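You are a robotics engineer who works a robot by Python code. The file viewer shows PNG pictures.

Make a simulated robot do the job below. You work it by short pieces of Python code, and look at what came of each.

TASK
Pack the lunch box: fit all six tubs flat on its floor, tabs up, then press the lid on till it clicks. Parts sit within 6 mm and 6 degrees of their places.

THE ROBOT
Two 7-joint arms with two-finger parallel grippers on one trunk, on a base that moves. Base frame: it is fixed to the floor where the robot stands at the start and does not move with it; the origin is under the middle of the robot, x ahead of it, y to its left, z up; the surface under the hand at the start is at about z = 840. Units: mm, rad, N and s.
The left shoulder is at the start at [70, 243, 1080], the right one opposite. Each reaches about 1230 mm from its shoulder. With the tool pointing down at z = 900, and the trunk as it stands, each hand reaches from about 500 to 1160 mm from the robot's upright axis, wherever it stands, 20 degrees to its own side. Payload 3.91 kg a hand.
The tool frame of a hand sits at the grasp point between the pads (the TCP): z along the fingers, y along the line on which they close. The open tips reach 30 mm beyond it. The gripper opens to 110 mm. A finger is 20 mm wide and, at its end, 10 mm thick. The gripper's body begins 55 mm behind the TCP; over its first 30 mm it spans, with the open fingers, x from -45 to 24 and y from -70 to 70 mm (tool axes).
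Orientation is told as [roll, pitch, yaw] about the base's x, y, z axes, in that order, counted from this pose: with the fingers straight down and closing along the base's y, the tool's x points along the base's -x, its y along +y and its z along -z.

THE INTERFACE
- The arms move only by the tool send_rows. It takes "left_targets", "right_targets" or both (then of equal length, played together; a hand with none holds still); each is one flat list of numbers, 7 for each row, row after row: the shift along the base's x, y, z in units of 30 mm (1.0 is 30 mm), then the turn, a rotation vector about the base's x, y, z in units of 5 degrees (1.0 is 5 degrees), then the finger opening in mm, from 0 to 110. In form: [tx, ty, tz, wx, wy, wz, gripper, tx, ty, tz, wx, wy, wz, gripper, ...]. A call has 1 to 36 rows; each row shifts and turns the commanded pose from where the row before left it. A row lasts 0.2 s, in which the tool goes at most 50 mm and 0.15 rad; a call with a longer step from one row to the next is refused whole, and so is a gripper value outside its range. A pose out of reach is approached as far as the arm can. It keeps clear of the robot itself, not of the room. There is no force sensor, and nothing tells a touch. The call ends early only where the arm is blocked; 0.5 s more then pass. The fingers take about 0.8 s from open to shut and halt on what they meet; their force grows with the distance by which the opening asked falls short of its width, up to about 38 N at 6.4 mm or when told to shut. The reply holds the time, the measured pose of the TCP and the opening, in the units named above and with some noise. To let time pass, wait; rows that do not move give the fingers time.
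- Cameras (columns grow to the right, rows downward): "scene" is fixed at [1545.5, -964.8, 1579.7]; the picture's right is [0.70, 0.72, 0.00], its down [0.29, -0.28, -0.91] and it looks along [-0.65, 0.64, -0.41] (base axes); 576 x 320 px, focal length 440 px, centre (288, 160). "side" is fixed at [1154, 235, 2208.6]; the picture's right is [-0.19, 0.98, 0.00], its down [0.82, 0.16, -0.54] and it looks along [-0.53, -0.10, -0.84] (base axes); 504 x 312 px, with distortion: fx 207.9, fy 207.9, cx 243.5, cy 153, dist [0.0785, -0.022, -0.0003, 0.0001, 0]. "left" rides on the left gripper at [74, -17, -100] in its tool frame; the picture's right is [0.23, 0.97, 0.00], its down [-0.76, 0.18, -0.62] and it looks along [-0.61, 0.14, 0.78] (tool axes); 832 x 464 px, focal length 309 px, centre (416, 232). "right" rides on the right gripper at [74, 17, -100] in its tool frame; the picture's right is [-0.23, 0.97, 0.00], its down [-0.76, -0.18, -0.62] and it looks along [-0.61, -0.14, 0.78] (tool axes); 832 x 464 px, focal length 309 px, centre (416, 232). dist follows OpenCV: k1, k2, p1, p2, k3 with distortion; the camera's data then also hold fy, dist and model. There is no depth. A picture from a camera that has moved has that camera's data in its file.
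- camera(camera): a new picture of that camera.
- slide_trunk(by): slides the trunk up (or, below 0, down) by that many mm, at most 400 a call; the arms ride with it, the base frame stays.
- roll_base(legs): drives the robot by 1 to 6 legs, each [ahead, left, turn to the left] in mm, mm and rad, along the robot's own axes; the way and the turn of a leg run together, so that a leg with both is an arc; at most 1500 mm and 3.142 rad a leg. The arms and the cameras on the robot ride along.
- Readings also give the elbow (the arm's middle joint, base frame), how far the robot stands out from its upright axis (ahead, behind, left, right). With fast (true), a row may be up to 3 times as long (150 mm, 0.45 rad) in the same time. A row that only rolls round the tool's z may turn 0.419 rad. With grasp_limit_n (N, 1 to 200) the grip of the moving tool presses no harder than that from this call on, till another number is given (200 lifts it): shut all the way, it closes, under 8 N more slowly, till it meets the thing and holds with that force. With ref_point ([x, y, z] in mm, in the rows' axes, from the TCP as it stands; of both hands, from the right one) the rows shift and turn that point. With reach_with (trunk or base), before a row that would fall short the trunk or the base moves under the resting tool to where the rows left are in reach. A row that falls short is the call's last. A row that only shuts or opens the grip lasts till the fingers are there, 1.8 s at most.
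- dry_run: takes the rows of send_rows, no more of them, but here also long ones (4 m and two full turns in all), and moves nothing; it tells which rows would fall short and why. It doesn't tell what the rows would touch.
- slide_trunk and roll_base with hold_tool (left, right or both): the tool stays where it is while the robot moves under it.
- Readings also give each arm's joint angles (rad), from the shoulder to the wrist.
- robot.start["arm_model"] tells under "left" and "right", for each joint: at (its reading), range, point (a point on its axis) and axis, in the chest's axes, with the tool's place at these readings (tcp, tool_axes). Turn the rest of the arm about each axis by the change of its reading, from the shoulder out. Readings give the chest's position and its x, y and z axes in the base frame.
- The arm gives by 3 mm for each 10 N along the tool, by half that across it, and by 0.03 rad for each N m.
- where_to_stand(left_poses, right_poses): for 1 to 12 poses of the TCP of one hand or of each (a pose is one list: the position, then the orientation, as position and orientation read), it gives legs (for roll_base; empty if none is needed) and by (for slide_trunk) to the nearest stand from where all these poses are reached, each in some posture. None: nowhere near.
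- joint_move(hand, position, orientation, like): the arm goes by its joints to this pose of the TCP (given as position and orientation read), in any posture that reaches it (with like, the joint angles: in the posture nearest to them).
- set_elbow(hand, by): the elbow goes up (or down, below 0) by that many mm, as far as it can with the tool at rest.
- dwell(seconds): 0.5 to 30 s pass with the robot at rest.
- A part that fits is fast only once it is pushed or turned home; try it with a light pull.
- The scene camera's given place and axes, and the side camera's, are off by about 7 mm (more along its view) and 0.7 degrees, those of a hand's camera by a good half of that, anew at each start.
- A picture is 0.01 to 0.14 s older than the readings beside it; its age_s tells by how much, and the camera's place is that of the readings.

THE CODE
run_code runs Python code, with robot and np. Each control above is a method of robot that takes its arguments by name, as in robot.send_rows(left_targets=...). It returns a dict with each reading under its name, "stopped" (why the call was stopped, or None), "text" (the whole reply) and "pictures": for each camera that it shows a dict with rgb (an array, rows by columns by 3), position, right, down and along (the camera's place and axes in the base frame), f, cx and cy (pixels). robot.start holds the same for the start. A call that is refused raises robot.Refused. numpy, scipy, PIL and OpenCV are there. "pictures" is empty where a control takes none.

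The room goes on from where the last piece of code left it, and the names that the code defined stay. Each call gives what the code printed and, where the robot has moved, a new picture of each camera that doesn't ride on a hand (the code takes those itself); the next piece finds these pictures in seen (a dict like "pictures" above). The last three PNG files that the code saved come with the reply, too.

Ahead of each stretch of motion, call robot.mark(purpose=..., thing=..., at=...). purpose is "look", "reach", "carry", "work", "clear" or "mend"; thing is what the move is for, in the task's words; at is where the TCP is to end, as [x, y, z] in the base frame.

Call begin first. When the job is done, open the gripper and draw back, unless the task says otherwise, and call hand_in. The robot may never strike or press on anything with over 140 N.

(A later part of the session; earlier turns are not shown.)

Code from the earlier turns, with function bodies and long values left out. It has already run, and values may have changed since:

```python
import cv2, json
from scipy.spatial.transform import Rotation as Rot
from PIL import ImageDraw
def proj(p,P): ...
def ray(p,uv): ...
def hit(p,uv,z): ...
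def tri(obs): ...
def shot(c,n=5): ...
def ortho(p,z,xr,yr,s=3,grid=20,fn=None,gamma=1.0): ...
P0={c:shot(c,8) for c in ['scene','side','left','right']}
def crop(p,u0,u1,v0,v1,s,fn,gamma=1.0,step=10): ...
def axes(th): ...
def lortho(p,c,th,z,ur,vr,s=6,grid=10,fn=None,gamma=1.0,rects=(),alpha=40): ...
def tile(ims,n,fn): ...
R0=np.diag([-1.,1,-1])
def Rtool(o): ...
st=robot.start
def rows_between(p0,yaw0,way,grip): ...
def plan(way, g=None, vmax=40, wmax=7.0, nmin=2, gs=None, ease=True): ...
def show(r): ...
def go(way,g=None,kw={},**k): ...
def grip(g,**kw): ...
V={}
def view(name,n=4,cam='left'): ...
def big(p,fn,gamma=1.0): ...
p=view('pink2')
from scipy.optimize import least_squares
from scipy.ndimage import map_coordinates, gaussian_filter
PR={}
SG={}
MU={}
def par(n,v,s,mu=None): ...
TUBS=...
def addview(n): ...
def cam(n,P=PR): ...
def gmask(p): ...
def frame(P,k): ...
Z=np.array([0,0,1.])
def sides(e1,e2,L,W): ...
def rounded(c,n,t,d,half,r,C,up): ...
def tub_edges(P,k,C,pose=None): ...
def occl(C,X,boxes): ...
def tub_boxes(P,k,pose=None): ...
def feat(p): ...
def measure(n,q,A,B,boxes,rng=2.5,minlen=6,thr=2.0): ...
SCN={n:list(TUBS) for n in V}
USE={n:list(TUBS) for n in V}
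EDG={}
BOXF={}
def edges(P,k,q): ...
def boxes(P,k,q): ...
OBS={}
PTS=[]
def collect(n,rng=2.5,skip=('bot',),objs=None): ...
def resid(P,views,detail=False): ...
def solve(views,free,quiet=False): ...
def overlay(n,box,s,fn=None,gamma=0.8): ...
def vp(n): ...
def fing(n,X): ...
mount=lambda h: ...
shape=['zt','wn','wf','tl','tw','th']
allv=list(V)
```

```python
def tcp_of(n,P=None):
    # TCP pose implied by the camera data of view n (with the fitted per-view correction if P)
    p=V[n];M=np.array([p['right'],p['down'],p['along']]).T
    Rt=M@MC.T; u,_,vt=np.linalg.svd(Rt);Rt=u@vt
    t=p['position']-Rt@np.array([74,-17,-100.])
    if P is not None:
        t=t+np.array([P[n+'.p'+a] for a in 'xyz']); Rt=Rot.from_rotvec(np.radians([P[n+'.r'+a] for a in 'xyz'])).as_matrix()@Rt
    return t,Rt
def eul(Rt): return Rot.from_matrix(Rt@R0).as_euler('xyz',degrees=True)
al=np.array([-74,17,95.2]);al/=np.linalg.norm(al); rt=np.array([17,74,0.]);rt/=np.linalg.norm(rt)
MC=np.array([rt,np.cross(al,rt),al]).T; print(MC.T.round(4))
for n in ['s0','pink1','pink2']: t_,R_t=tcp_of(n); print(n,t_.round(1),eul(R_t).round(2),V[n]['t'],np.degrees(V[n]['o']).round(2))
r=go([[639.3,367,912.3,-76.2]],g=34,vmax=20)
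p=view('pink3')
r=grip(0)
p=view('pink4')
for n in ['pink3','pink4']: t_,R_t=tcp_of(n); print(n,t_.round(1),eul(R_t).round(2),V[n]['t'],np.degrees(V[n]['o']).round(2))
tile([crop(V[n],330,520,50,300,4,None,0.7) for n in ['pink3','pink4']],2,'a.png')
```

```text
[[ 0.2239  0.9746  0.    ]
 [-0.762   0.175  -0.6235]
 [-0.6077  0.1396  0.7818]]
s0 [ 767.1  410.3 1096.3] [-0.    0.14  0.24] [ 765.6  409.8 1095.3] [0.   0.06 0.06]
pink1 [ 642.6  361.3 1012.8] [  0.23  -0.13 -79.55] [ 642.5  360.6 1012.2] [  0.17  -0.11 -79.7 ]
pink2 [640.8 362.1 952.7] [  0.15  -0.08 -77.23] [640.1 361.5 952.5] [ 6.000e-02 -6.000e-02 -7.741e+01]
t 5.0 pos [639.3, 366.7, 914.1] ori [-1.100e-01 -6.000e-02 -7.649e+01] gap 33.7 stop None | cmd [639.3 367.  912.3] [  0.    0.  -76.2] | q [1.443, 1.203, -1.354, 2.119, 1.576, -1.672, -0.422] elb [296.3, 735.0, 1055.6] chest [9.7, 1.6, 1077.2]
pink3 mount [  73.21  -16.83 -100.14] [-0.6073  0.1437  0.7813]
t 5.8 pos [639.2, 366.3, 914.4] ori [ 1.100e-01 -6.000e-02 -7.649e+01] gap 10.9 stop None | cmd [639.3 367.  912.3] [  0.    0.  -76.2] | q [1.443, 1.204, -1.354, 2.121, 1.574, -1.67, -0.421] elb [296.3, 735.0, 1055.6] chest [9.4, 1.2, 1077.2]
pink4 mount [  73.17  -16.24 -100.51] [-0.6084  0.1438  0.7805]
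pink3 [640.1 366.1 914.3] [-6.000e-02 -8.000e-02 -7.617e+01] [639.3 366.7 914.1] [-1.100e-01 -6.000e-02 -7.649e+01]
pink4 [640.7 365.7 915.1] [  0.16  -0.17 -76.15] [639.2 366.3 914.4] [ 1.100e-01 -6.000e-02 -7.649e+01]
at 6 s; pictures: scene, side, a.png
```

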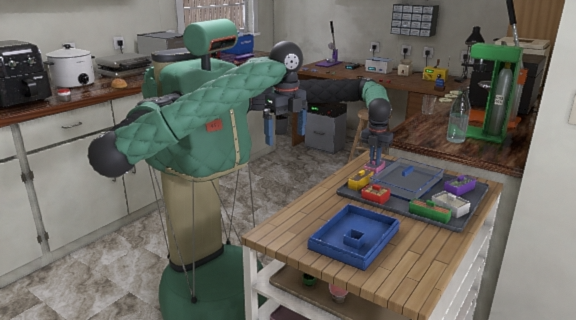

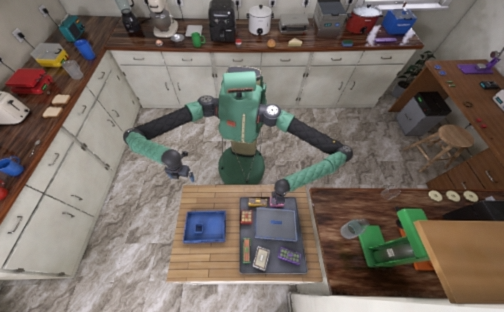

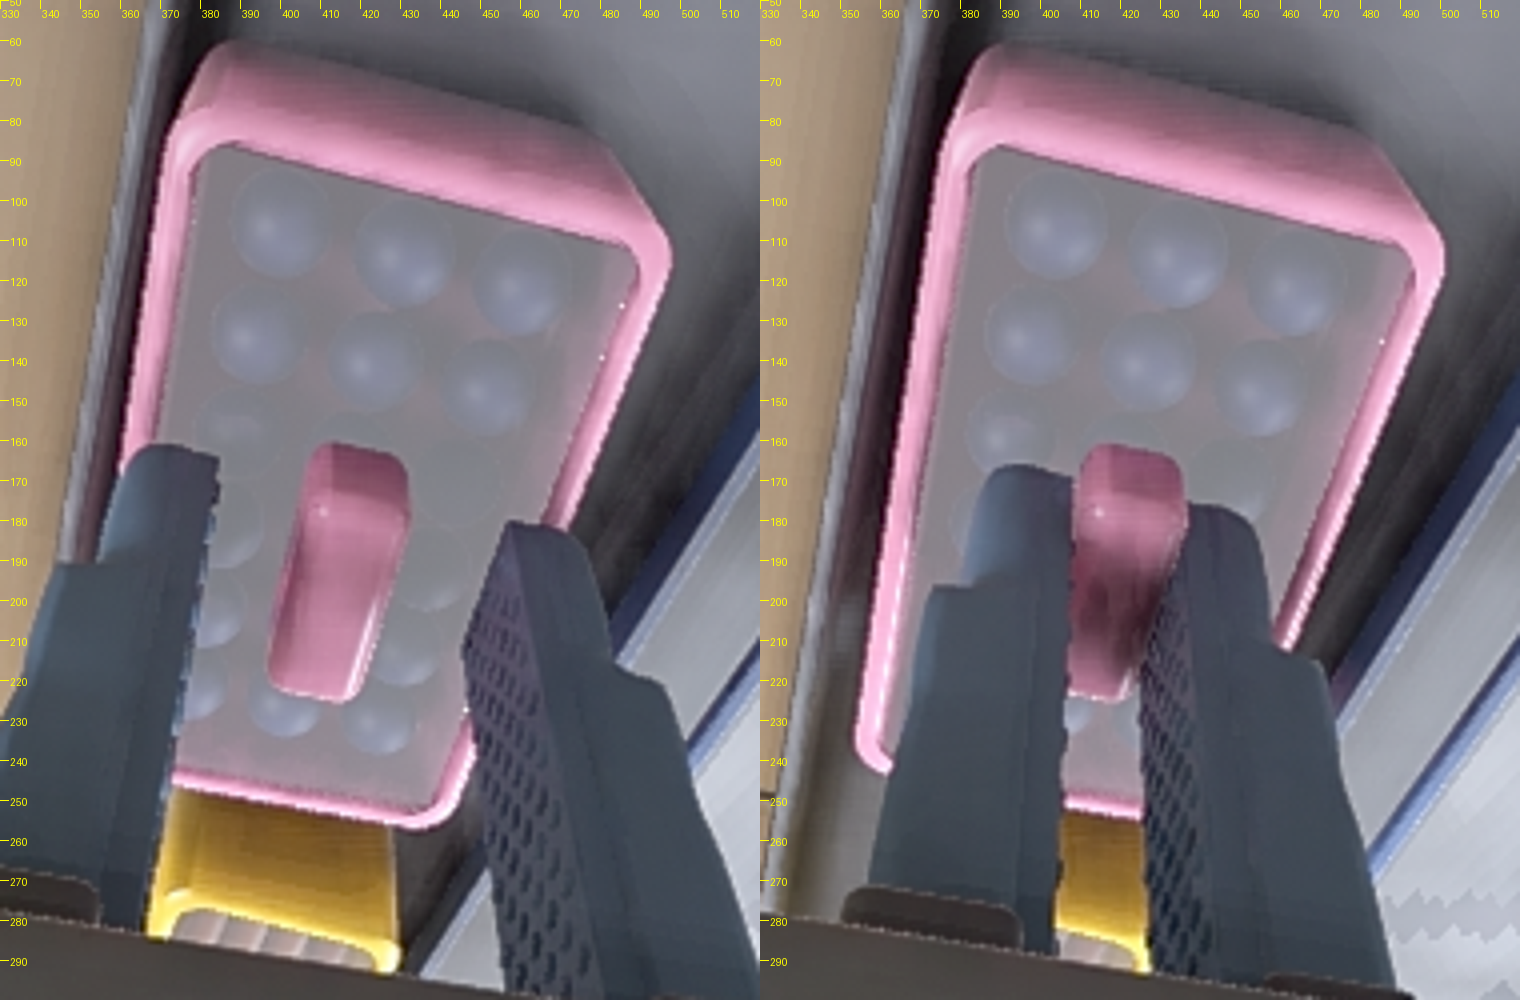

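```python
robot.mark(purpose='carry',thing='pink tub',at=[935,-130,910])
r=go([[640,365,965,-75],[680,300,1000,-62],[810,40,1000,-8]])
p=view('box1'); big(p,'a.png',0.8)
ortho(cam('pink2') if False else p,876,(740,1020),(-220,120),4,20,'b.png',0.8)
```

```text
t 9.8 pos [809.1, 40.4, 1002.9] ori [-0.06  0.23 -7.91] gap 10.9 stop None | cmd [ 810.   40. 1000.] [ 0.  0. -8.] | q [1.604, 0.503, -1.384, 1.642, 1.609, -1.766, 1.007] elb [560.1, 471.1, 1101.9] chest [13.1, -1.5, 1078.7]
box1 mount [  73.56  -17.83 -100.69] [-0.6072  0.1421  0.7817]
at 10 s; pictures: scene, side, a.png, b.png
```

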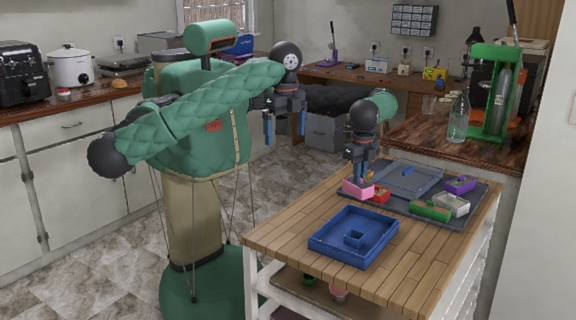

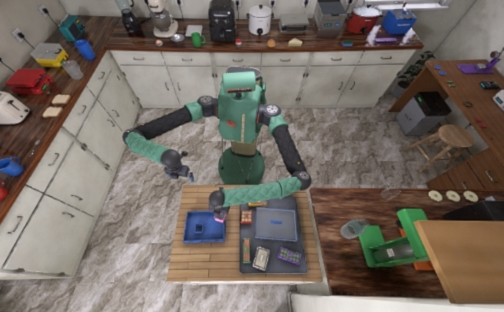

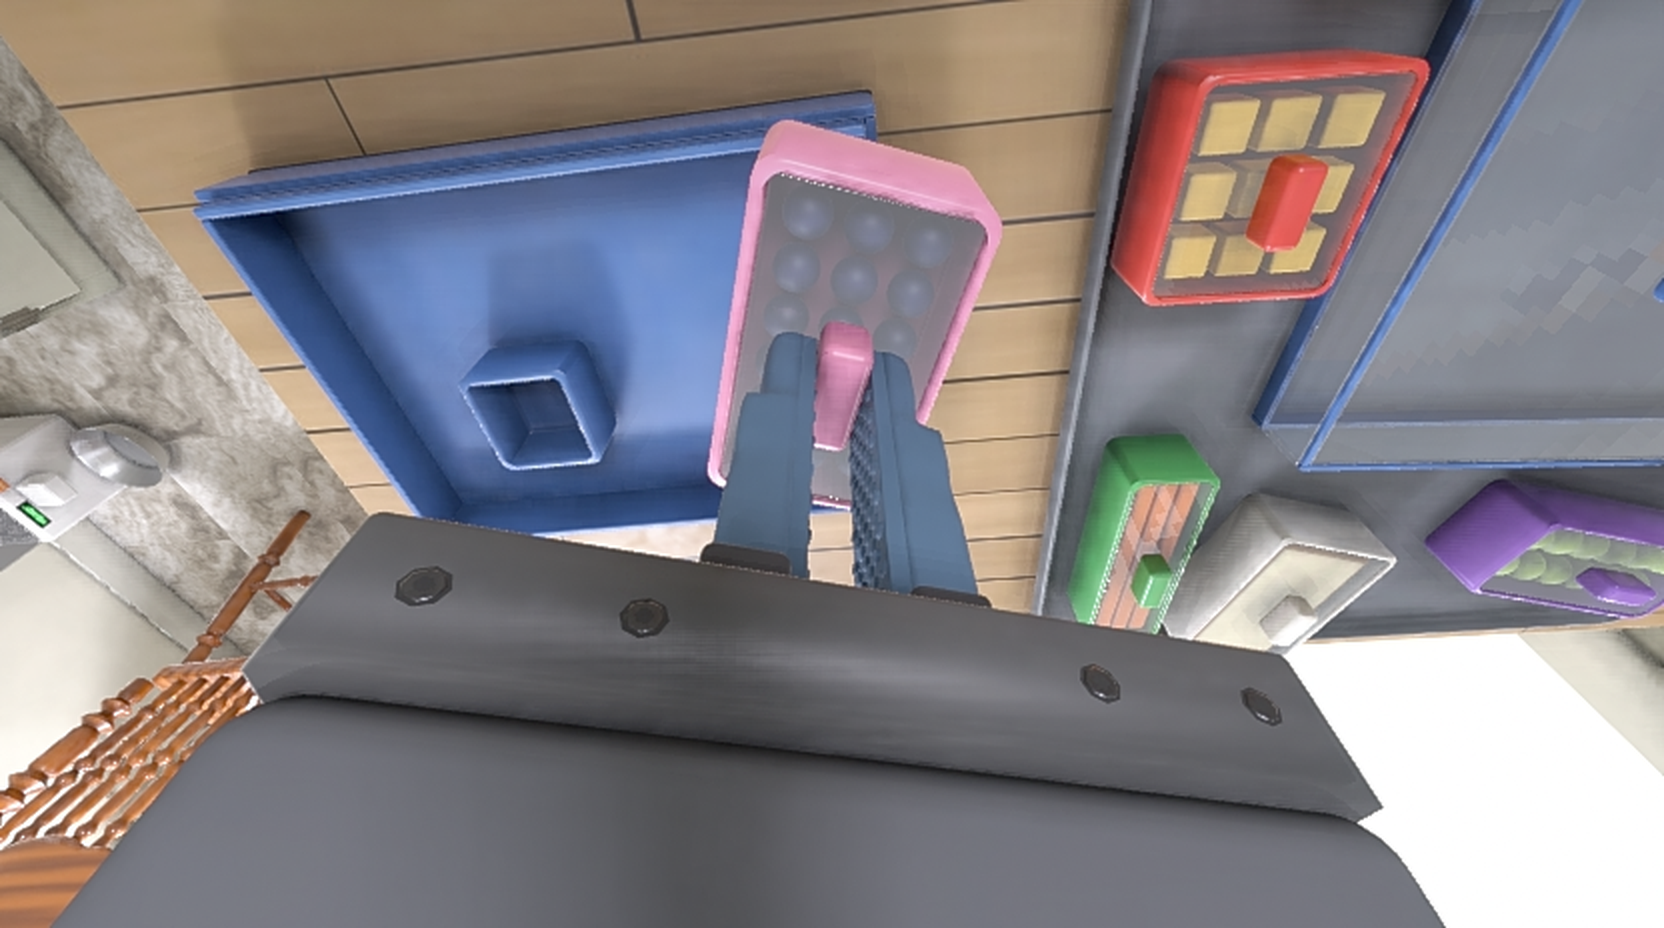

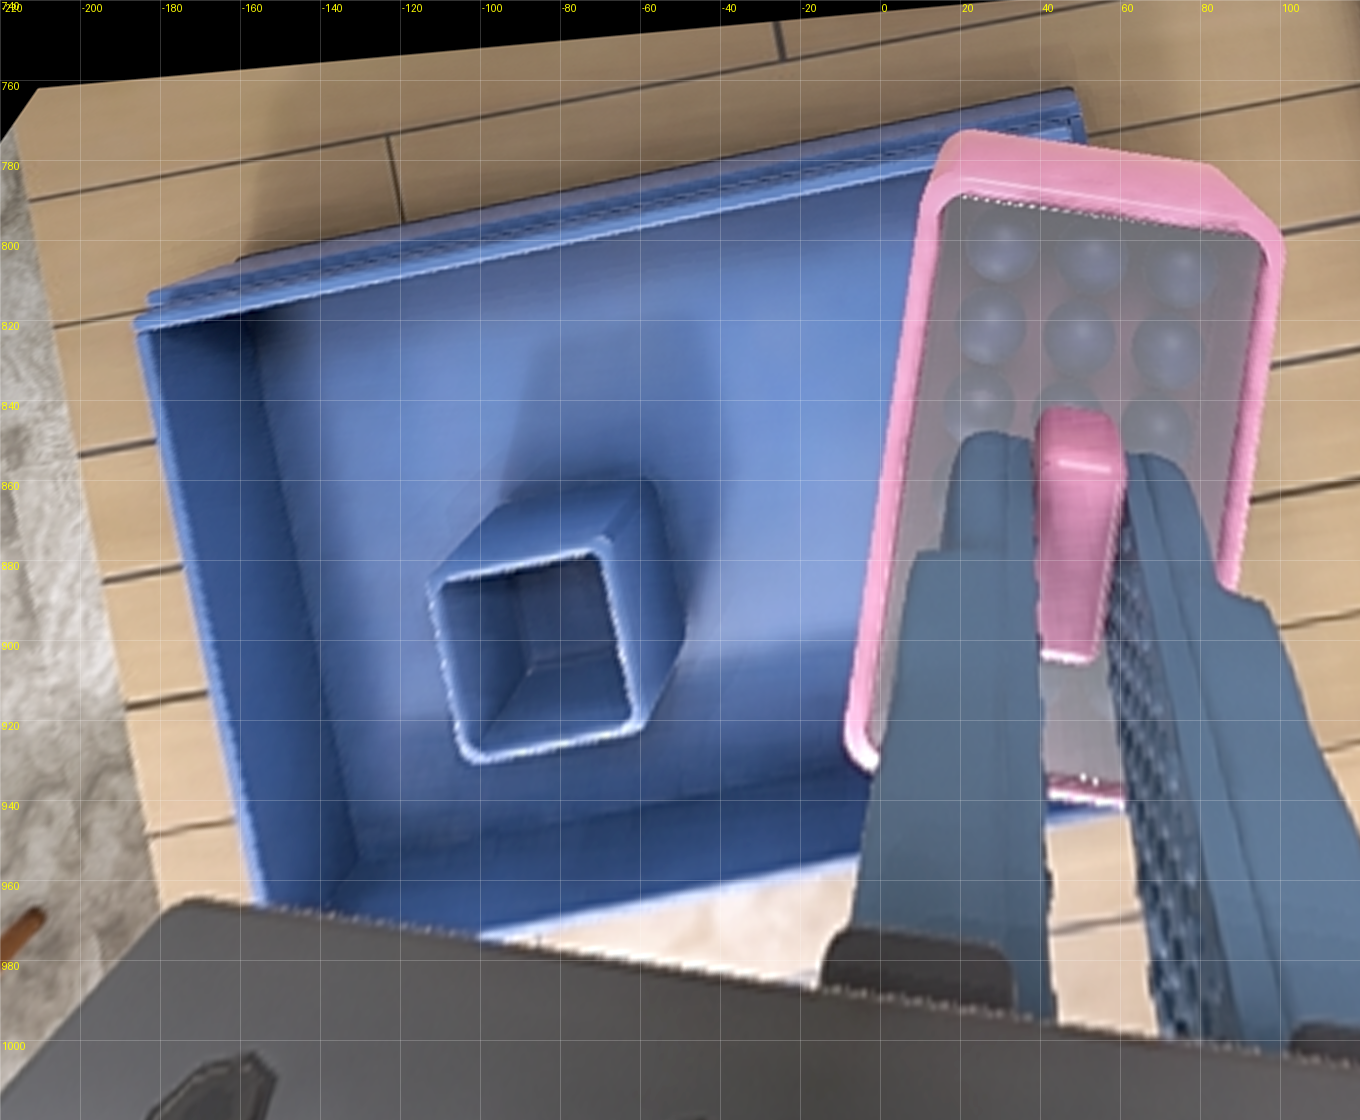

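```python
# mount axes: mean over the views so far ; each view's pose = mean of the camera data and the arm reading
Ms=[Rtool(V[n]['o']).T@np.array([V[n]['right'],V[n]['down'],V[n]['along']]).T for n in V if V[n].get('hand','L')=='L']
u_,_,vt_=np.linalg.svd(np.mean(Ms,0));MC=u_@vt_;print(MC.T.round(4))
def fuse(n):
    p=V[n]
    if p.get('fused') or p.get('hand','L')!='L': return
    t1,R1=tcp_of(n);t2,R2=p['t'],Rtool(p['o'])
    t=(t1+t2)/2;R_=Rot.from_matrix([R1,R2]).mean().as_matrix()
    p['t']=t;p['o']=Rot.from_matrix(R_@R0).as_euler('xyz');p['position']=t+R_@np.array([74,-17,-100.]);p['right'],p['down'],p['along']=(R_@MC).T;p['fused']=True
for n in V:
    fuse(n)
    if n+'.px' not in PR: addview(n)
    V[n]['name']=n
for k,v,s in [('x',878.6,20),('y',-50.7,20),('a',12.2,5),('L',163,10),('W',231,10),('z',876,10),('lw',3.5,1),('zf',845,4),('ow',6,2),('pv',17.5,8),('pu',-36,8),('pL',50,5),('pW',48,5),('pz',875,8),('pw',3.5,1)]: par('box.'+k,v,s)
par('ztab',841,5)
def bframe(P,k):
    c,e1,e2=frame(P,k); return c,e1,e2
def box_edges(P,k,q):
    C=q['position'];c,e1,e2=bframe(P,k);E={};ct=c+Z*P['box.z']
    for i,(n,t,d,half) in enumerate(sides(e1,e2,P['box.L'],P['box.W'])):
        vis=(C-c-n*d)@n  # >0: camera is outside this wall
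        E['in%d'%i]=(ct+n*d-t*(half-6),ct+n*d+t*(half-6),True)
        E['out%d'%i]=(ct+n*(d+P['box.lw'])-t*(half-4),ct+n*(d+P['box.lw'])+t*(half-4),vis<-70)
        cb=c+Z*P['ztab']; E['base%d'%i]=(cb+n*(d+P['box.ow'])-t*half,cb+n*(d+P['box.ow'])+t*half,vis>25)
        cf=c+Z*P['box.zf']; E['flo%d'%i]=(cf+n*d-t*(half-25),cf+n*d+t*(half-25),vis<-40)
    cp=c+e1*P['box.pv']+e2*P['box.pu']
    for i,(n,t,d,half) in enumerate(sides(e1,e2,P['box.pL'],P['box.pW'])):
        vis=(C-cp-n*d)@n; ct=cp+Z*P['box.pz']; w=P['box.pw']
        E['pin%d'%i]=(ct+n*(d-w)-t*(half-7),ct+n*(d-w)+t*(half-7),True)
        E['pout%d'%i]=rounded(ct,n,t,d,half-6,1.0,C,Z)+(vis<0,)
        cf=cp+Z*P['box.zf']; E['pbot%d'%i]=(cf+n*d-t*(half-6),cf+n*d+t*(half-6),vis>25)
    return E
def box_boxes(P,k,q):
    c,e1,e2=bframe(P,k);h=(P['box.z']-P['ztab'])/2;B=[]
    for n,t,d,half in sides(e1,e2,P['box.L'],P['box.W']): B.append((c+n*(d+2)+Z*(P['ztab']+h),n,np.cross(Z,n),np.array([2.5,half+4,h])))
    B.append((c+e1*P['box.pv']+e2*P['box.pu']+Z*(P['box.pz']-15),e1,e2,np.array([P['box.pL']/2+1,P['box.pW']/2+1,15])))
    return B
EDG['box']=box_edges;BOXF['box']=box_boxes
def held_pose(P,k,q):
    n=q['name'];t,Rt=tcp_of(n,P)
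    Rh=Rt@Rot.from_rotvec(np.radians([P[k+'.rx'],P[k+'.ry'],P[k+'.rz']])).as_matrix()
    return (t+Rt@np.array([P[k+'.hx'],P[k+'.hy'],P[k+'.hz']]),-Rh[:,0],Rh[:,1],-Rh[:,2])
def addheld(k,hz=32.5):
    par(k+'.hx',0,3);par(k+'.hy',0,0.4);par(k+'.hz',hz,2);par(k+'.rx',0,0.4);par(k+'.ry',0,1.0);par(k+'.rz',0,0.4)
    EDG[k]=lambda P,k,q: tub_edges(P,k,q['position'],held_pose(P,k,q)); BOXF[k]=lambda P,k,q: tub_boxes(P,k,held_pose(P,k,q))
    return [k+'.'+a for a in ['hx','hy','hz','rx','ry','rz']]
HP=addheld('pink@h')
others=[k for k in TUBS if k!='pink']
SCN['pink3']=list(TUBS);USE['pink3']=['pink','yellow']
SCN['pink4']=others+['pink@h'];USE['pink4']=['pink@h','yellow']
SCN['box1']=others+['pink@h','box'];USE['box1']=['pink@h','box','red','green','white','purple']
SCN['r0']=list(TUBS)+['box'];USE['r0']=['red','green','white','box']
SCN['s0']=list(TUBS)+['box'];USE['s0']=['red','green','white','purple','box']
for k in ['fw']: SG[k]=0.7
allv=list(V)
tile([overlay('box1',(85,445,35,280),4),crop(V['box1'],85,445,35,280,4,None,0.7,20)],1,'a.png')
overlay('r0',(420,640,50,245),5,'b.png'); overlay('box1',(340,832,20,330),3,'c.png')
```

```text
[[ 2.277e-01  9.737e-01 -8.000e-04]
 [-7.611e-01  1.774e-01 -6.239e-01]
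 [-6.074e-01  1.427e-01  7.815e-01]]
at 10 s; pictures: a.png, b.png, c.png
```

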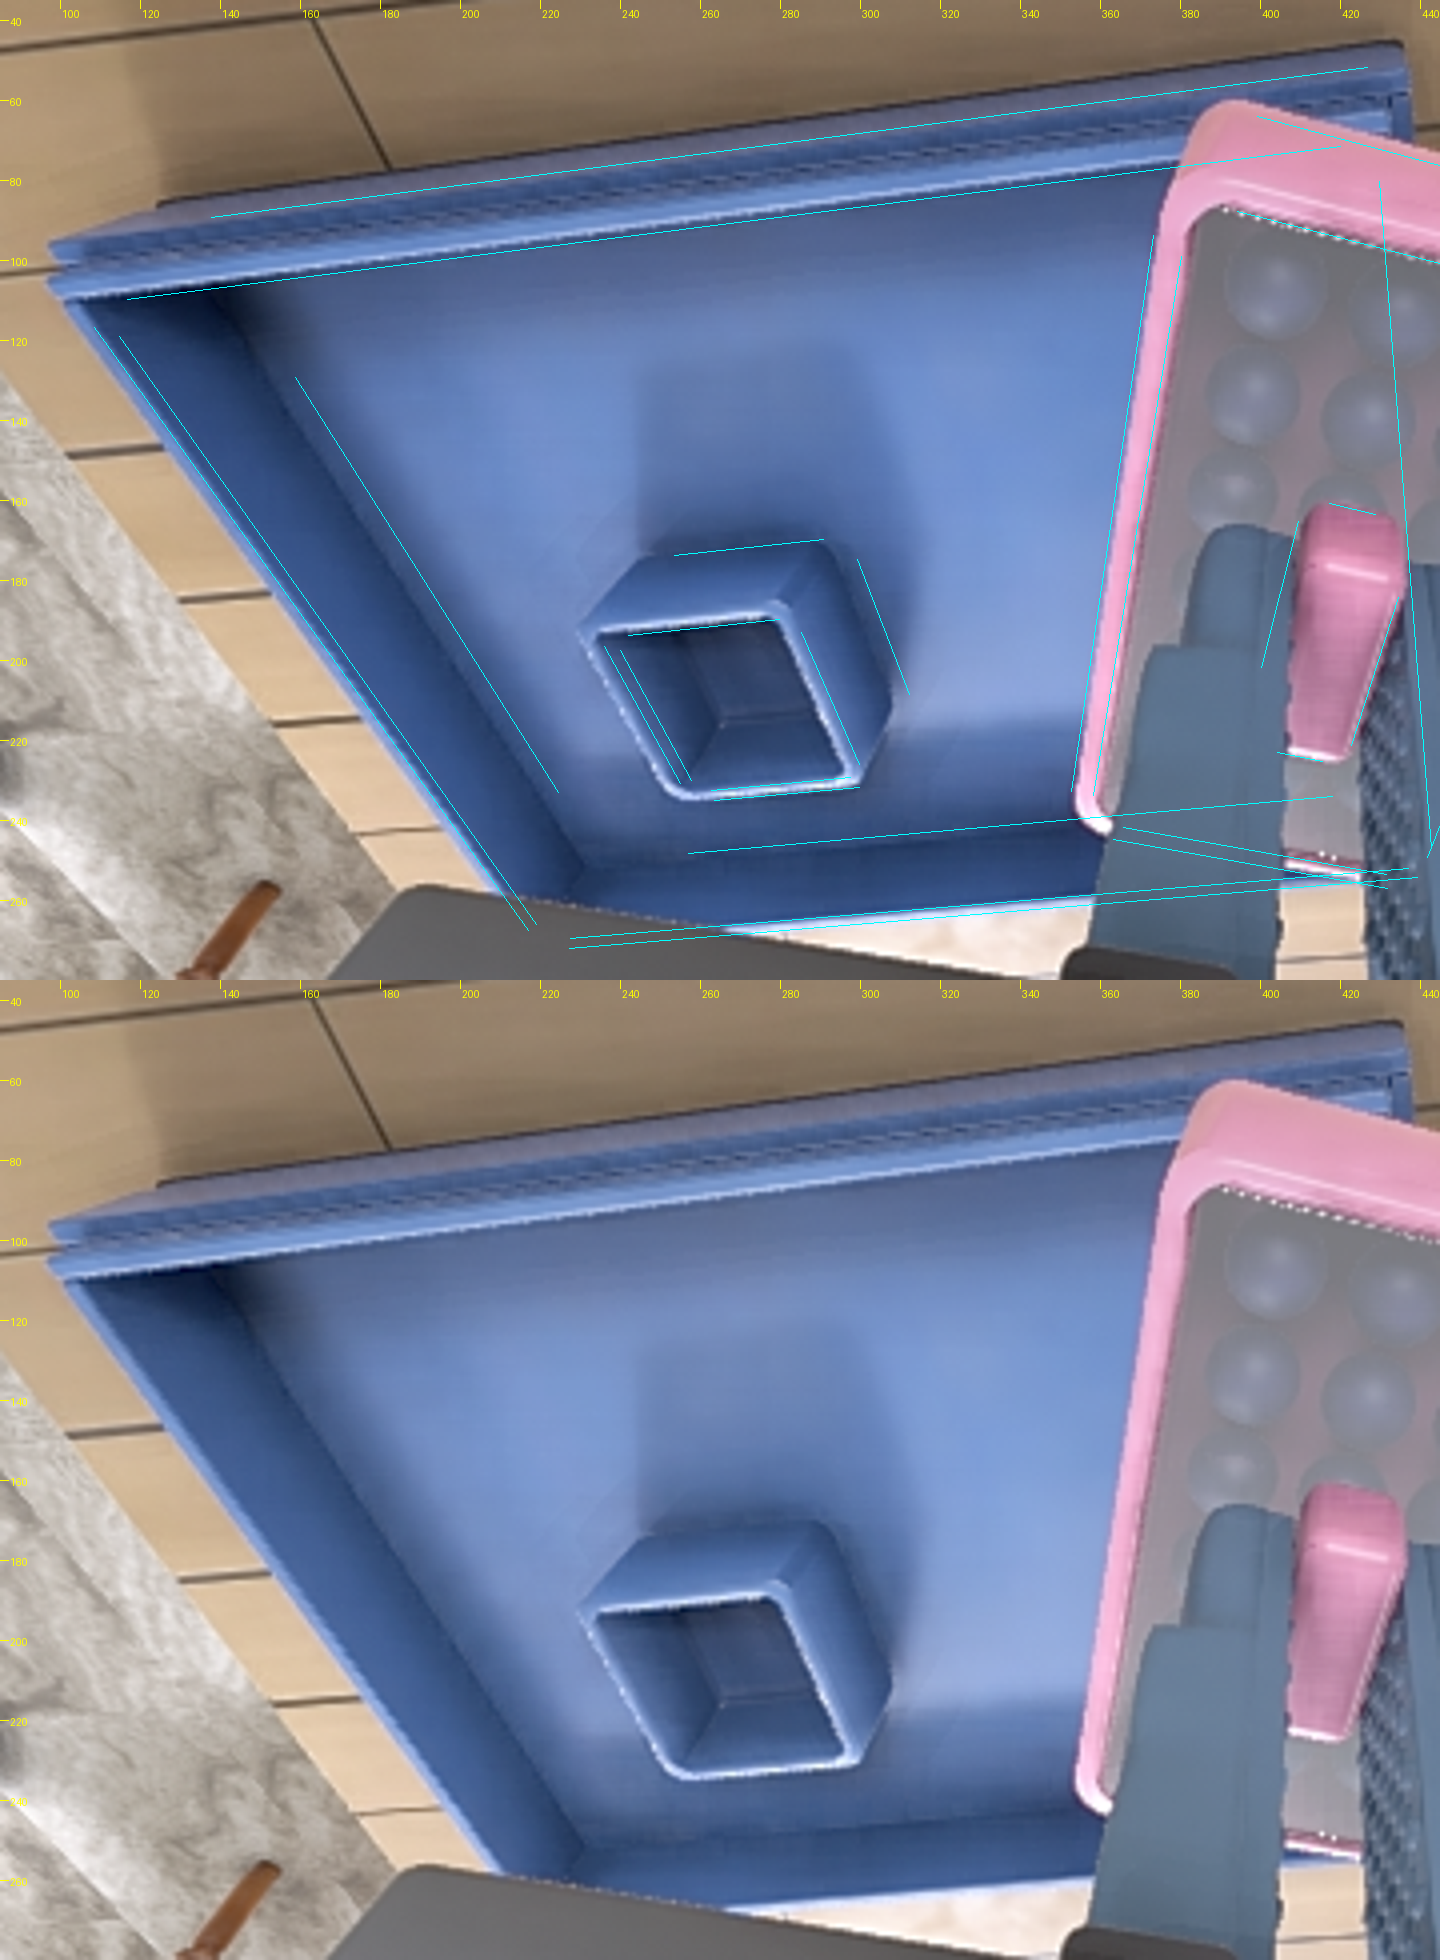

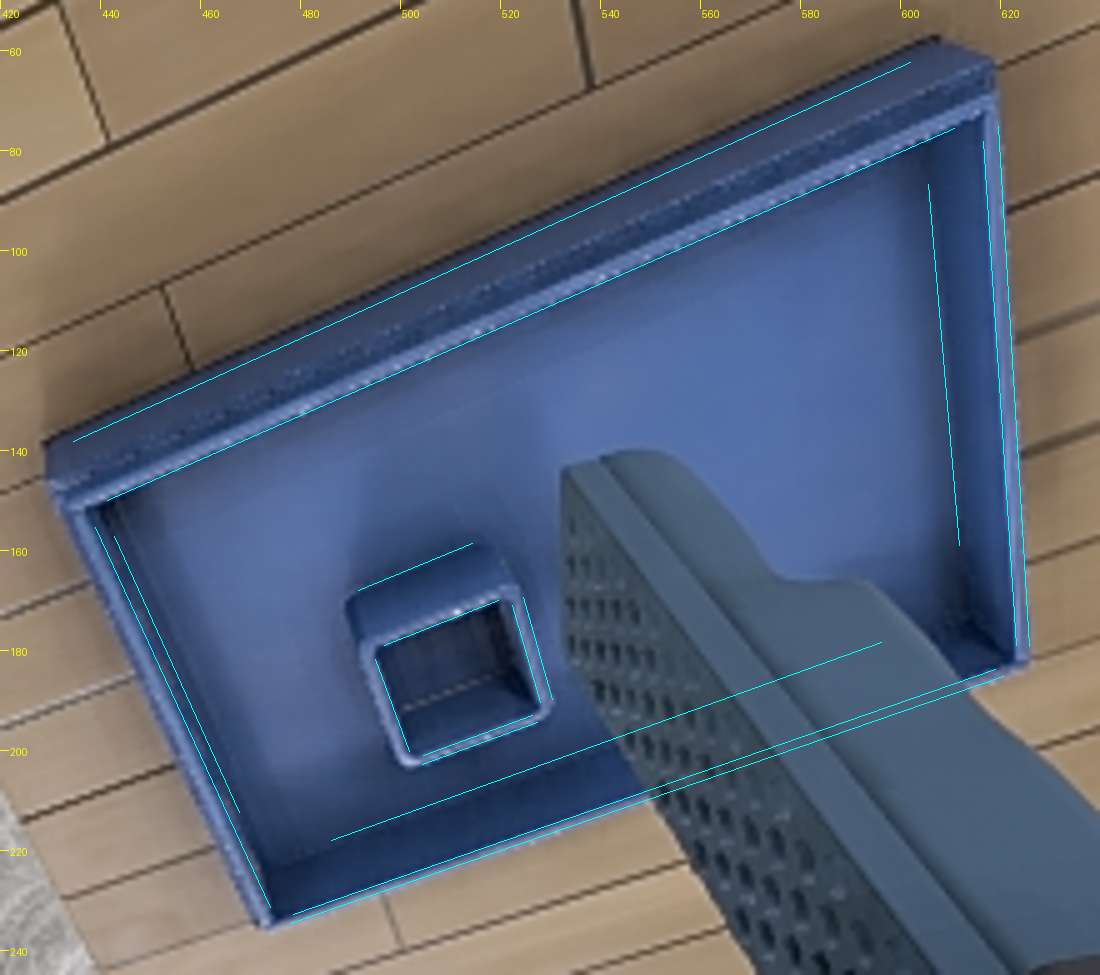

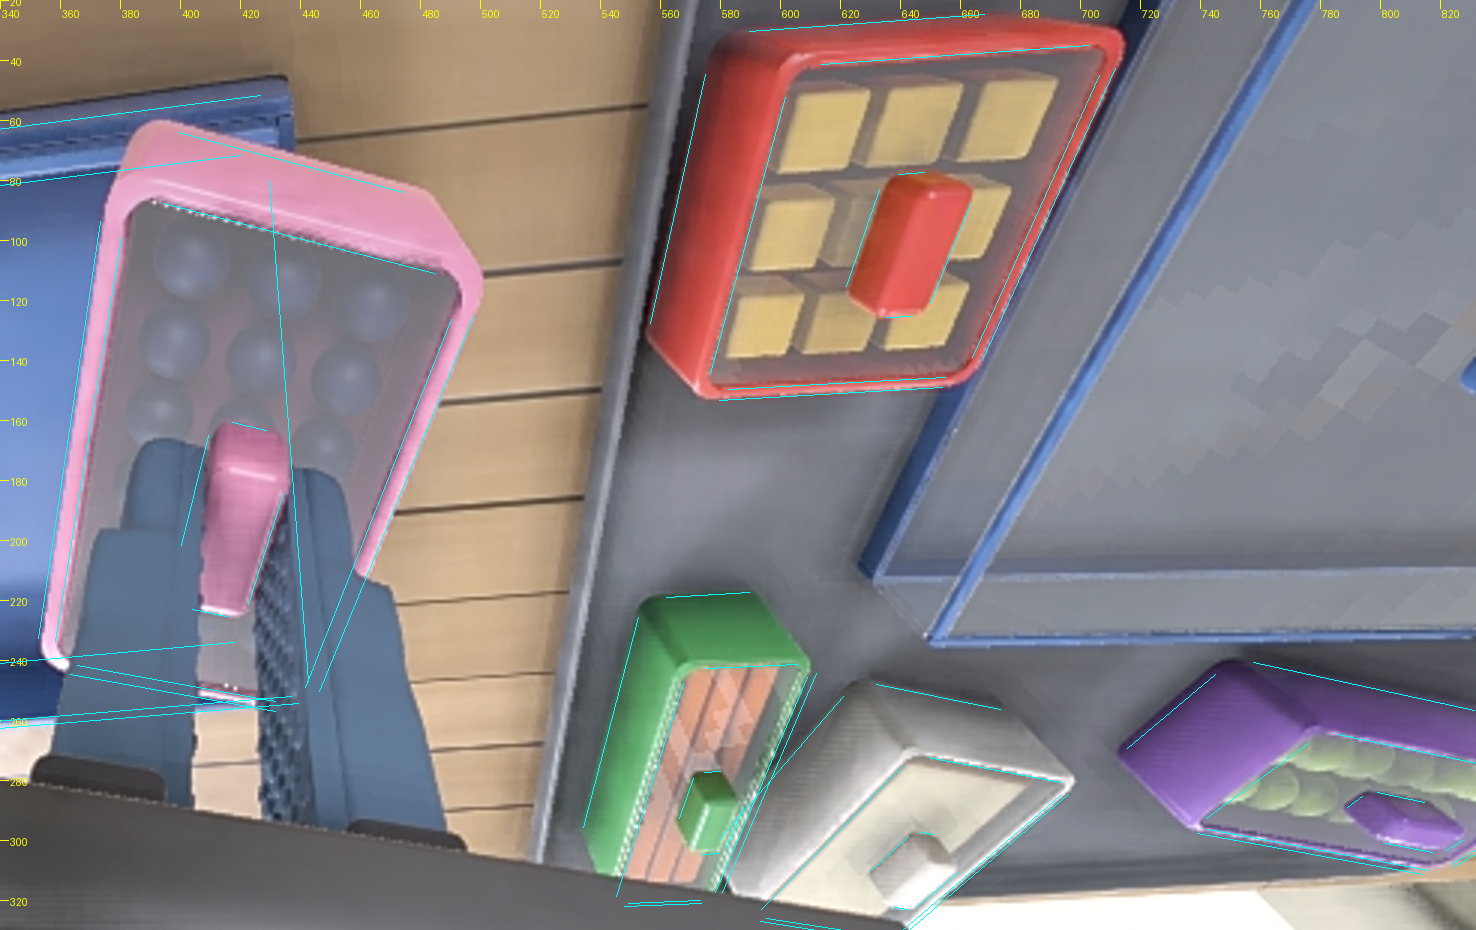

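```python
PR['box.y']=-52.5;PR['box.W']=232;PR['box.ow']=9;MU['box.ow']=9;PR['box.x']=878.2;PR['box.pu']=-36.5;PR['box.zf']=846;PR['box.L']=163.5
BX=[k for k in PR if k.startswith('box.')]+['ztab']
def allfree(views): return mount('L')+mount('R')+shape+['H','fw','fz']+[k+'.'+a for k in TUBS for a in 'xyaLW']+BX+HP+sum([vp(n) for n in views],[])
for rng in (3,2,1.8):
    for n in allv: collect(n,rng,skip=('bot',) if n not in('box1',) else ('zzz',))
    solve(allv,allfree(allv),quiet=rng>1.9)
for n in allv: print(n,[float(round(PR[k],2)) for k in vp(n)])
def slots():
    L,W=PR['box.L'],PR['box.W']
    print('inner',round(W,1),round(L,1),'post u',round(W/2+PR['box.pu']-PR['box.pW']/2,1),round(W/2+PR['box.pu']+PR['box.pW']/2,1),'post v',round(L/2+PR['box.pv']-PR['box.pL']/2,1),round(L/2+PR['box.pv']+PR['box.pL']/2,1))
slots()
overlay('box1',(85,445,35,280),4,'a.png');overlay('r0',(420,640,50,245),5,'b.png'); overlay('box1',(340,832,20,330),3,'c.png')
```

```text
n 533 med|r| 0.17 rms 0.46
Lpx=2.07(0.36) Lpy=-1.67(0.25) Lpz=-1.03(0.55) Lrx=0.11(0.05) Lry=-0.10(0.06) Lrz=-0.56(0.09) Rpx=2.48(1.18) Rpy=0.85(1.23) Rpz=0.18(1.14) Rrx=0.04(0.11) Rry=-0.16(0.12) Rrz=0.24(0.11) zt=881.17(0.66) wn=2.90(0.15) wf=3.33(0.05) tl=26.74(0.20) tw=11.49(0.16) th=15.31(0.23) H=35.60(0.32) fw=9.61(0.22) fz=30.01(0.29) pink.x=639.14(0.34) pink.y=365.85(0.38) pink.a=103.83(0.14) pink.L=90.39(0.29) pink.W=54.94(0.15) yellow.x=671.07(0.41) yellow.y=242.34(0.58) yellow.a=96.94(0.24) yellow.L=121.12(0.71) yellow.W=39.91(0.27) red.x=776.66(0.44) red.y=187.93(0.38) red.a=9.08(0.18) red.L=76.13(0.23) red.W=70.00(0.23) green.x=964.03(0.77) green.y=224.71(0.50) green.a=9.52(0.26) green.L=128.06(1.00) green.W=44.70(0.34) white.x=987.26(0.67) white.y=313.17(0.52) white.a=-7.57(0.30) white.L=101.15(0.47)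 white.W=70.58(0.32) purple.x=943.30(0.62) purple.y=469.06(0.62) purple.a=83.05(0.24) purple.L=120.05(0.73) purple.W=55.57(0.27) box.x=879.59(0.74) box.y=-52.92(0.70) box.a=12.26(0.10) box.L=165.63(0.41) box.W=236.87(0.61) box.z=875.37(0.71) box.lw=3.25(0.18) box.zf=847.03(0.77) box.ow=9.17(0.13) box.pv=13.42(0.60) box.pu=-34.26(0.59) box.pL=46.64(0.76) box.pW=42.80(0.70) box.pz=882.67(1.18) box.pw=0.91(0.36) ztab=841.26(0.76) pink@h.hx=0.33(0.36) pink@h.hy=0.29(0.21) pink@h.hz=33.45(0.66) pink@h.rx=0.13(0.37) pink@h.ry=0.62(0.24) pink@h.rz=-0.10(0.16)
s0 [-0.52, -0.39, -0.15, -0.02, 0.05, -0.03]
pink1 [-0.19, 0.25, 0.46, 0.0, -0.01, 0.03]
pink2 [0.11, 0.43, -0.49, -0.01, 0.01, 0.0]
r0 [-0.1, 0.03, -0.01, -0.0, -0.01, -0.01]
pink3 [0.85, -0.26, -0.27, -0.01, -0.03, 0.01]
pink4 [-0.0, -0.0, 0.0, 0.01, -0.01, 0.01]
box1 [-0.15, -0.07, 0.39, -0.03, -0.04, -0.01]
inner 236.9 165.6 post u 62.8 105.6 post v 72.9 119.6
at 10 s; pictures: a.png, b.png, c.png
```

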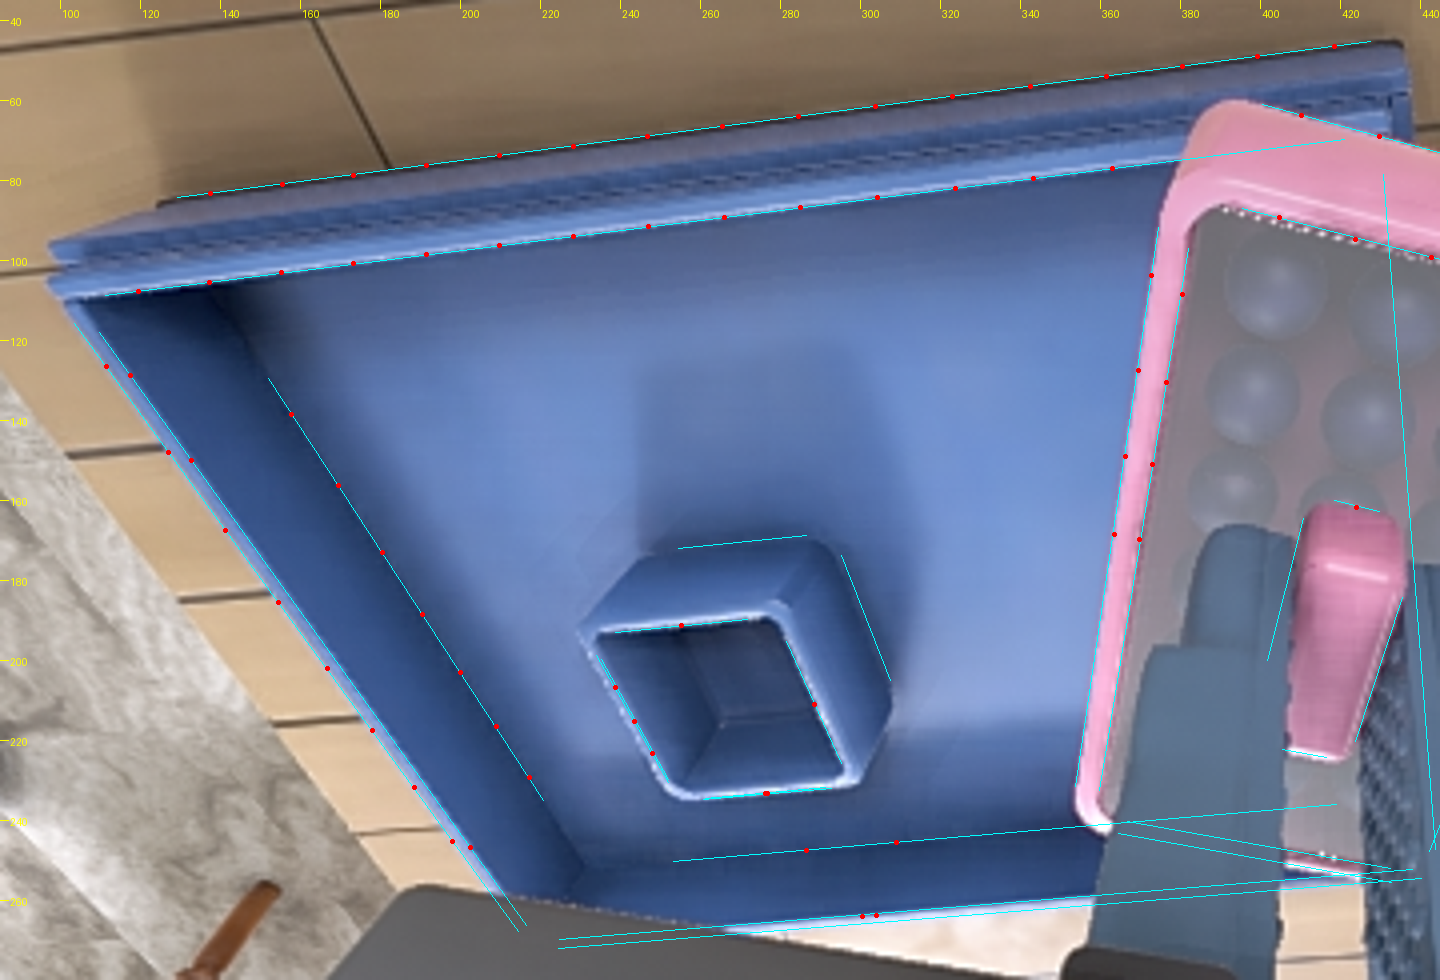

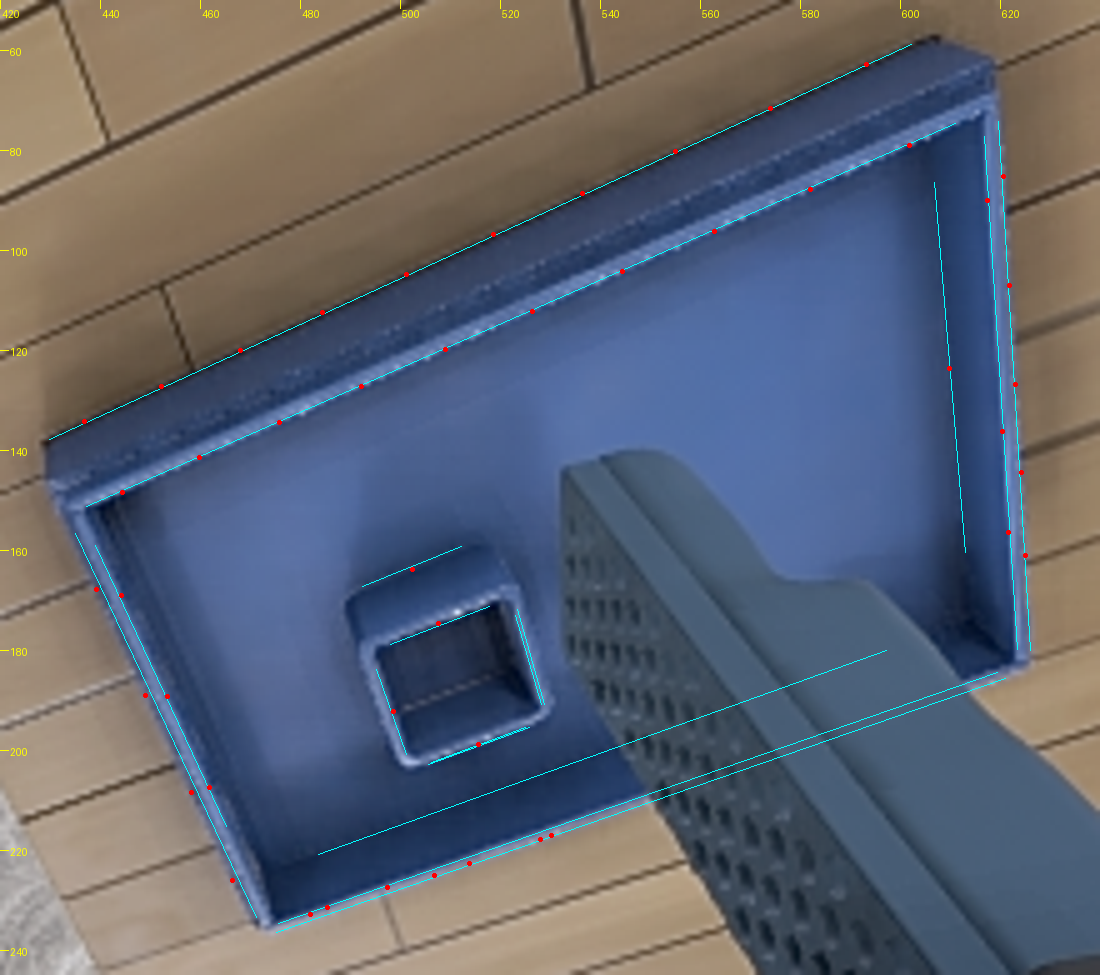

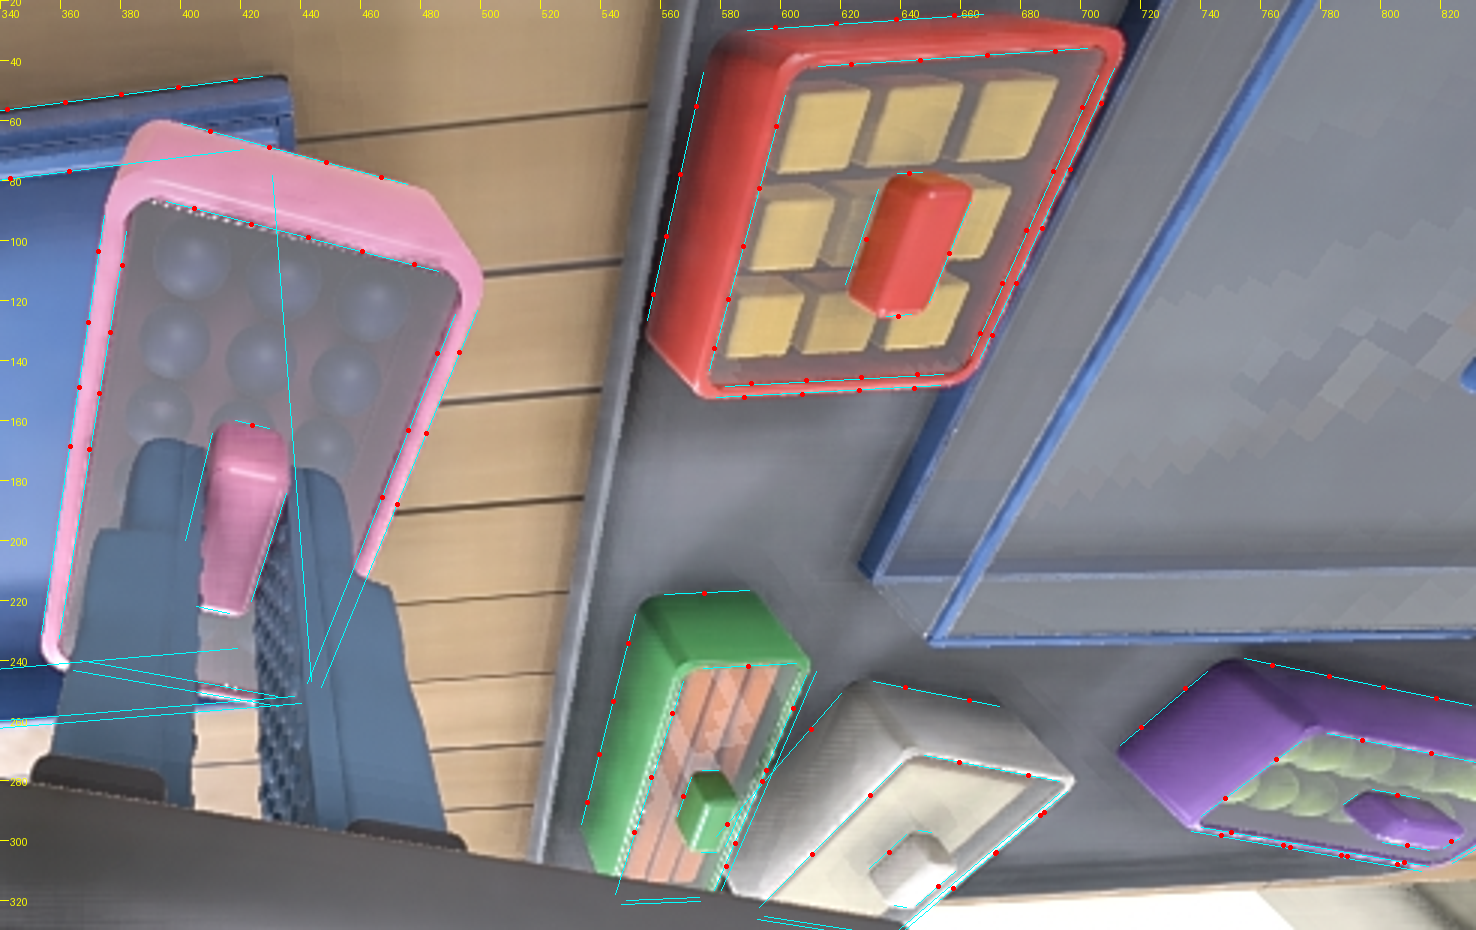

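```python
WV={'pink':(0.5,1,-0.1),'yellow':(0.3,0,1),'red':(0,0.85,0.5),'green':(0.1,-1,0.1),'white':(1,0,0),'purple':(0.1,0.7,-0.7)}
def polar(k,e):
    b=k.split('@')[0];ty=e[:-1]
    if b in WV:
        if b=='white' and ty in('tab','tbb','bot'): return None
        return np.array(WV[b])*(1 if ty=='in' else -1)
    if b=='box':
        return {'in':np.array([1.,0,0]),'pin':np.array([1.,0,0]),'pout':np.array([-1.,0,0]),'out':np.array([0,0,1.]),'base':np.array([0.5,0,1.])}.get(ty)
    return POL[b](e) if b in POL else None
POL={}
def measure(n,q,A,B,boxes,rng=2.5,minlen=6,thr=1.5,w=None,nd=None):
    lab,mask=feat(V[n]); 
    if min((A-q['position'])@q['along'],(B-q['position'])@q['along'])<20: return []
    a,b=proj(q,A),proj(q,B);Lp=np.linalg.norm(b-a)
    N=int(min(Lp,900))
    if N<minlen: return []
    X=A+np.linspace(0,1,N)[:,None]*(B-A);uv=proj(q,X);t=(b-a)/Lp;nr=np.array([-t[1],t[0]])
    if nd is not None and (proj(q,A+nd)-a)@nr<0: nr=-nr
    ok=(uv[:,0]>4)&(uv[:,0]<828)&(uv[:,1]>4)&(uv[:,1]<460)
    ok[ok]&=mask[uv[ok,1].astype(int),uv[ok,0].astype(int)]==0
    ok&=~occl(q['position'],X,boxes)
    idx=np.nonzero(ok)[0]
    if len(idx)<minlen: return []
    s=np.arange(-rng-1,rng+1.01,0.25);out=[]
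    for run in np.split(idx,np.nonzero(np.diff(idx)>1)[0]+1):
        if len(run)<minlen: continue
        for ch in np.array_split(run,max(1,len(run)//16)):
            G=uv[ch][:,None,:]+s[None,:,None]*nr
            pr=np.stack([map_coordinates(lab[...,c],[G[...,1]-.5,G[...,0]-.5],order=1).mean(0) for c in range(3)],-1)
            dg=pr[4:]-pr[:-4]
            g=np.linalg.norm(dg,axis=1) if w is None else dg@w/np.linalg.norm(w)
            g=gaussian_filter(g,1.0); ss=s[2:-2]
            j=np.argmax(g*np.exp(-0.5*(ss/(rng*1.2))**2))
            while 0<j<len(g)-1 and max(g[j-1],g[j+1])>g[j]: j+=1 if g[j+1]>g[j-1] else -1
            if j==0 or j==len(g)-1 or g[j]<thr: continue
            dd=0.5*(g[j-1]-g[j+1])/(g[j-1]-2*g[j]+g[j+1]-1e-9)
            out.append(uv[ch].mean(0)+nr*(ss[j]+dd*0.25))
    return out
def collect(n,rng=2.5,skip=(),objs=None):
    q=cam(n);OBS[n]=[]
    for k in (objs or USE[n]):
        others=[b for j in SCN[n] if j!=k for b in boxes(PR,j,q)]
        E=edges(PR,k,q)
        for e,(A,B,on) in E.items():
            if not on or (skip and e.startswith(skip)): continue
            if e.startswith('bot') and k.endswith('@b'): continue
            o=E[e[:-1]+str(int(e[-1])^1)]; nd=(A+B-o[0]-o[1]); nd=nd/np.linalg.norm(nd)
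            bx=others+(boxes(PR,k,q)[1:] if (k.split('@')[0] in TUBS and e[0]!='t') else [])
            if k=='box' and e[:3] in('flo',): bx=bx+boxes(PR,k,q)[4:]
            pts=measure(n,q,A,B,bx,rng,w=polar(k,e),nd=nd)
            if pts: OBS[n].append((k,e,np.array(pts)))
PR['box.pw']=3.3;PR['box.pL']=50;PR['box.pW']=47;PR['box.pz']=879;PR['box.pv']=15;PR['box.pu']=-35.5
for rng in (3,2.5,1.8):
    for n in allv: collect(n,rng)
    solve(allv,allfree(allv),quiet=rng>1.9)
slots()
overlay('box1',(85,445,35,280),4,'a.png');overlay('r0',(420,640,50,245),5,'b.png')
tile([crop(V['box1'],90,140,80,130,12,None,0.7),crop(V['box1'],400,450,35,85,12,None,0.7),crop(V['s0'],90,140,130,180,12,None,0.7),crop(V['r0'],585,635,50,100,12,None,0.7)],2,'c.png')
```

```text
n 654 med|r| 0.14 rms 0.36
Lpx=2.15(0.35) Lpy=-1.78(0.25) Lpz=-0.62(0.55) Lrx=0.05(0.05) Lry=-0.19(0.06) Lrz=-0.52(0.09) Rpx=1.52(1.11) Rpy=-0.82(1.14) Rpz=-2.45(1.06) Rrx=0.04(0.09) Rry=0.02(0.11) Rrz=0.21(0.11) zt=881.11(0.65) wn=3.15(0.09) wf=3.72(0.04) tl=26.05(0.19) tw=11.27(0.16) th=15.79(0.20) H=34.89(0.19) fw=9.60(0.22) fz=30.05(0.29) pink.x=639.02(0.33) pink.y=365.82(0.37) pink.a=103.82(0.13) pink.L=90.51(0.23) pink.W=55.10(0.14) yellow.x=670.95(0.39) yellow.y=243.36(0.55) yellow.a=96.89(0.22) yellow.L=118.90(0.65) yellow.W=40.38(0.22) red.x=776.92(0.43) red.y=187.99(0.38) red.a=9.04(0.16) red.L=76.23(0.19) red.W=70.36(0.18) green.x=963.70(0.82) green.y=223.37(0.49) green.a=9.35(0.22) green.L=126.73(1.17) green.W=42.64(0.24) white.x=988.25(0.65) white.y=312.88(0.51) white.a=-7.73(0.23) white.L=102.88(0.40) white.W=70.83(0.24) purple.x=943.48(0.60) purple.y=468.70(0.58) purple.a=83.00(0.21) purple.L=117.60(0.58) purple.W=54.69(0.23) box.x=878.70(0.72) box.y=-52.49(0.68) box.a=12.19(0.10) box.L=164.55(0.38) box.W=232.52(0.54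) box.z=877.14(0.69) box.lw=3.42(0.14) box.zf=849.12(0.74) box.ow=8.34(0.12) box.pv=15.07(0.43) box.pu=-36.37(0.40) box.pL=48.76(0.60) box.pW=46.66(0.59) box.pz=879.84(0.97) box.pw=2.59(0.28) ztab=838.85(0.74) pink@h.hx=0.53(0.35) pink@h.hy=0.26(0.20) pink@h.hz=33.07(0.64) pink@h.rx=0.07(0.37) pink@h.ry=0.21(0.16) pink@h.rz=-0.17(0.16)
inner 232.5 164.5 post u 56.6 103.2 post v 73.0 121.7
at 10 s; pictures: a.png, b.png, c.png
```

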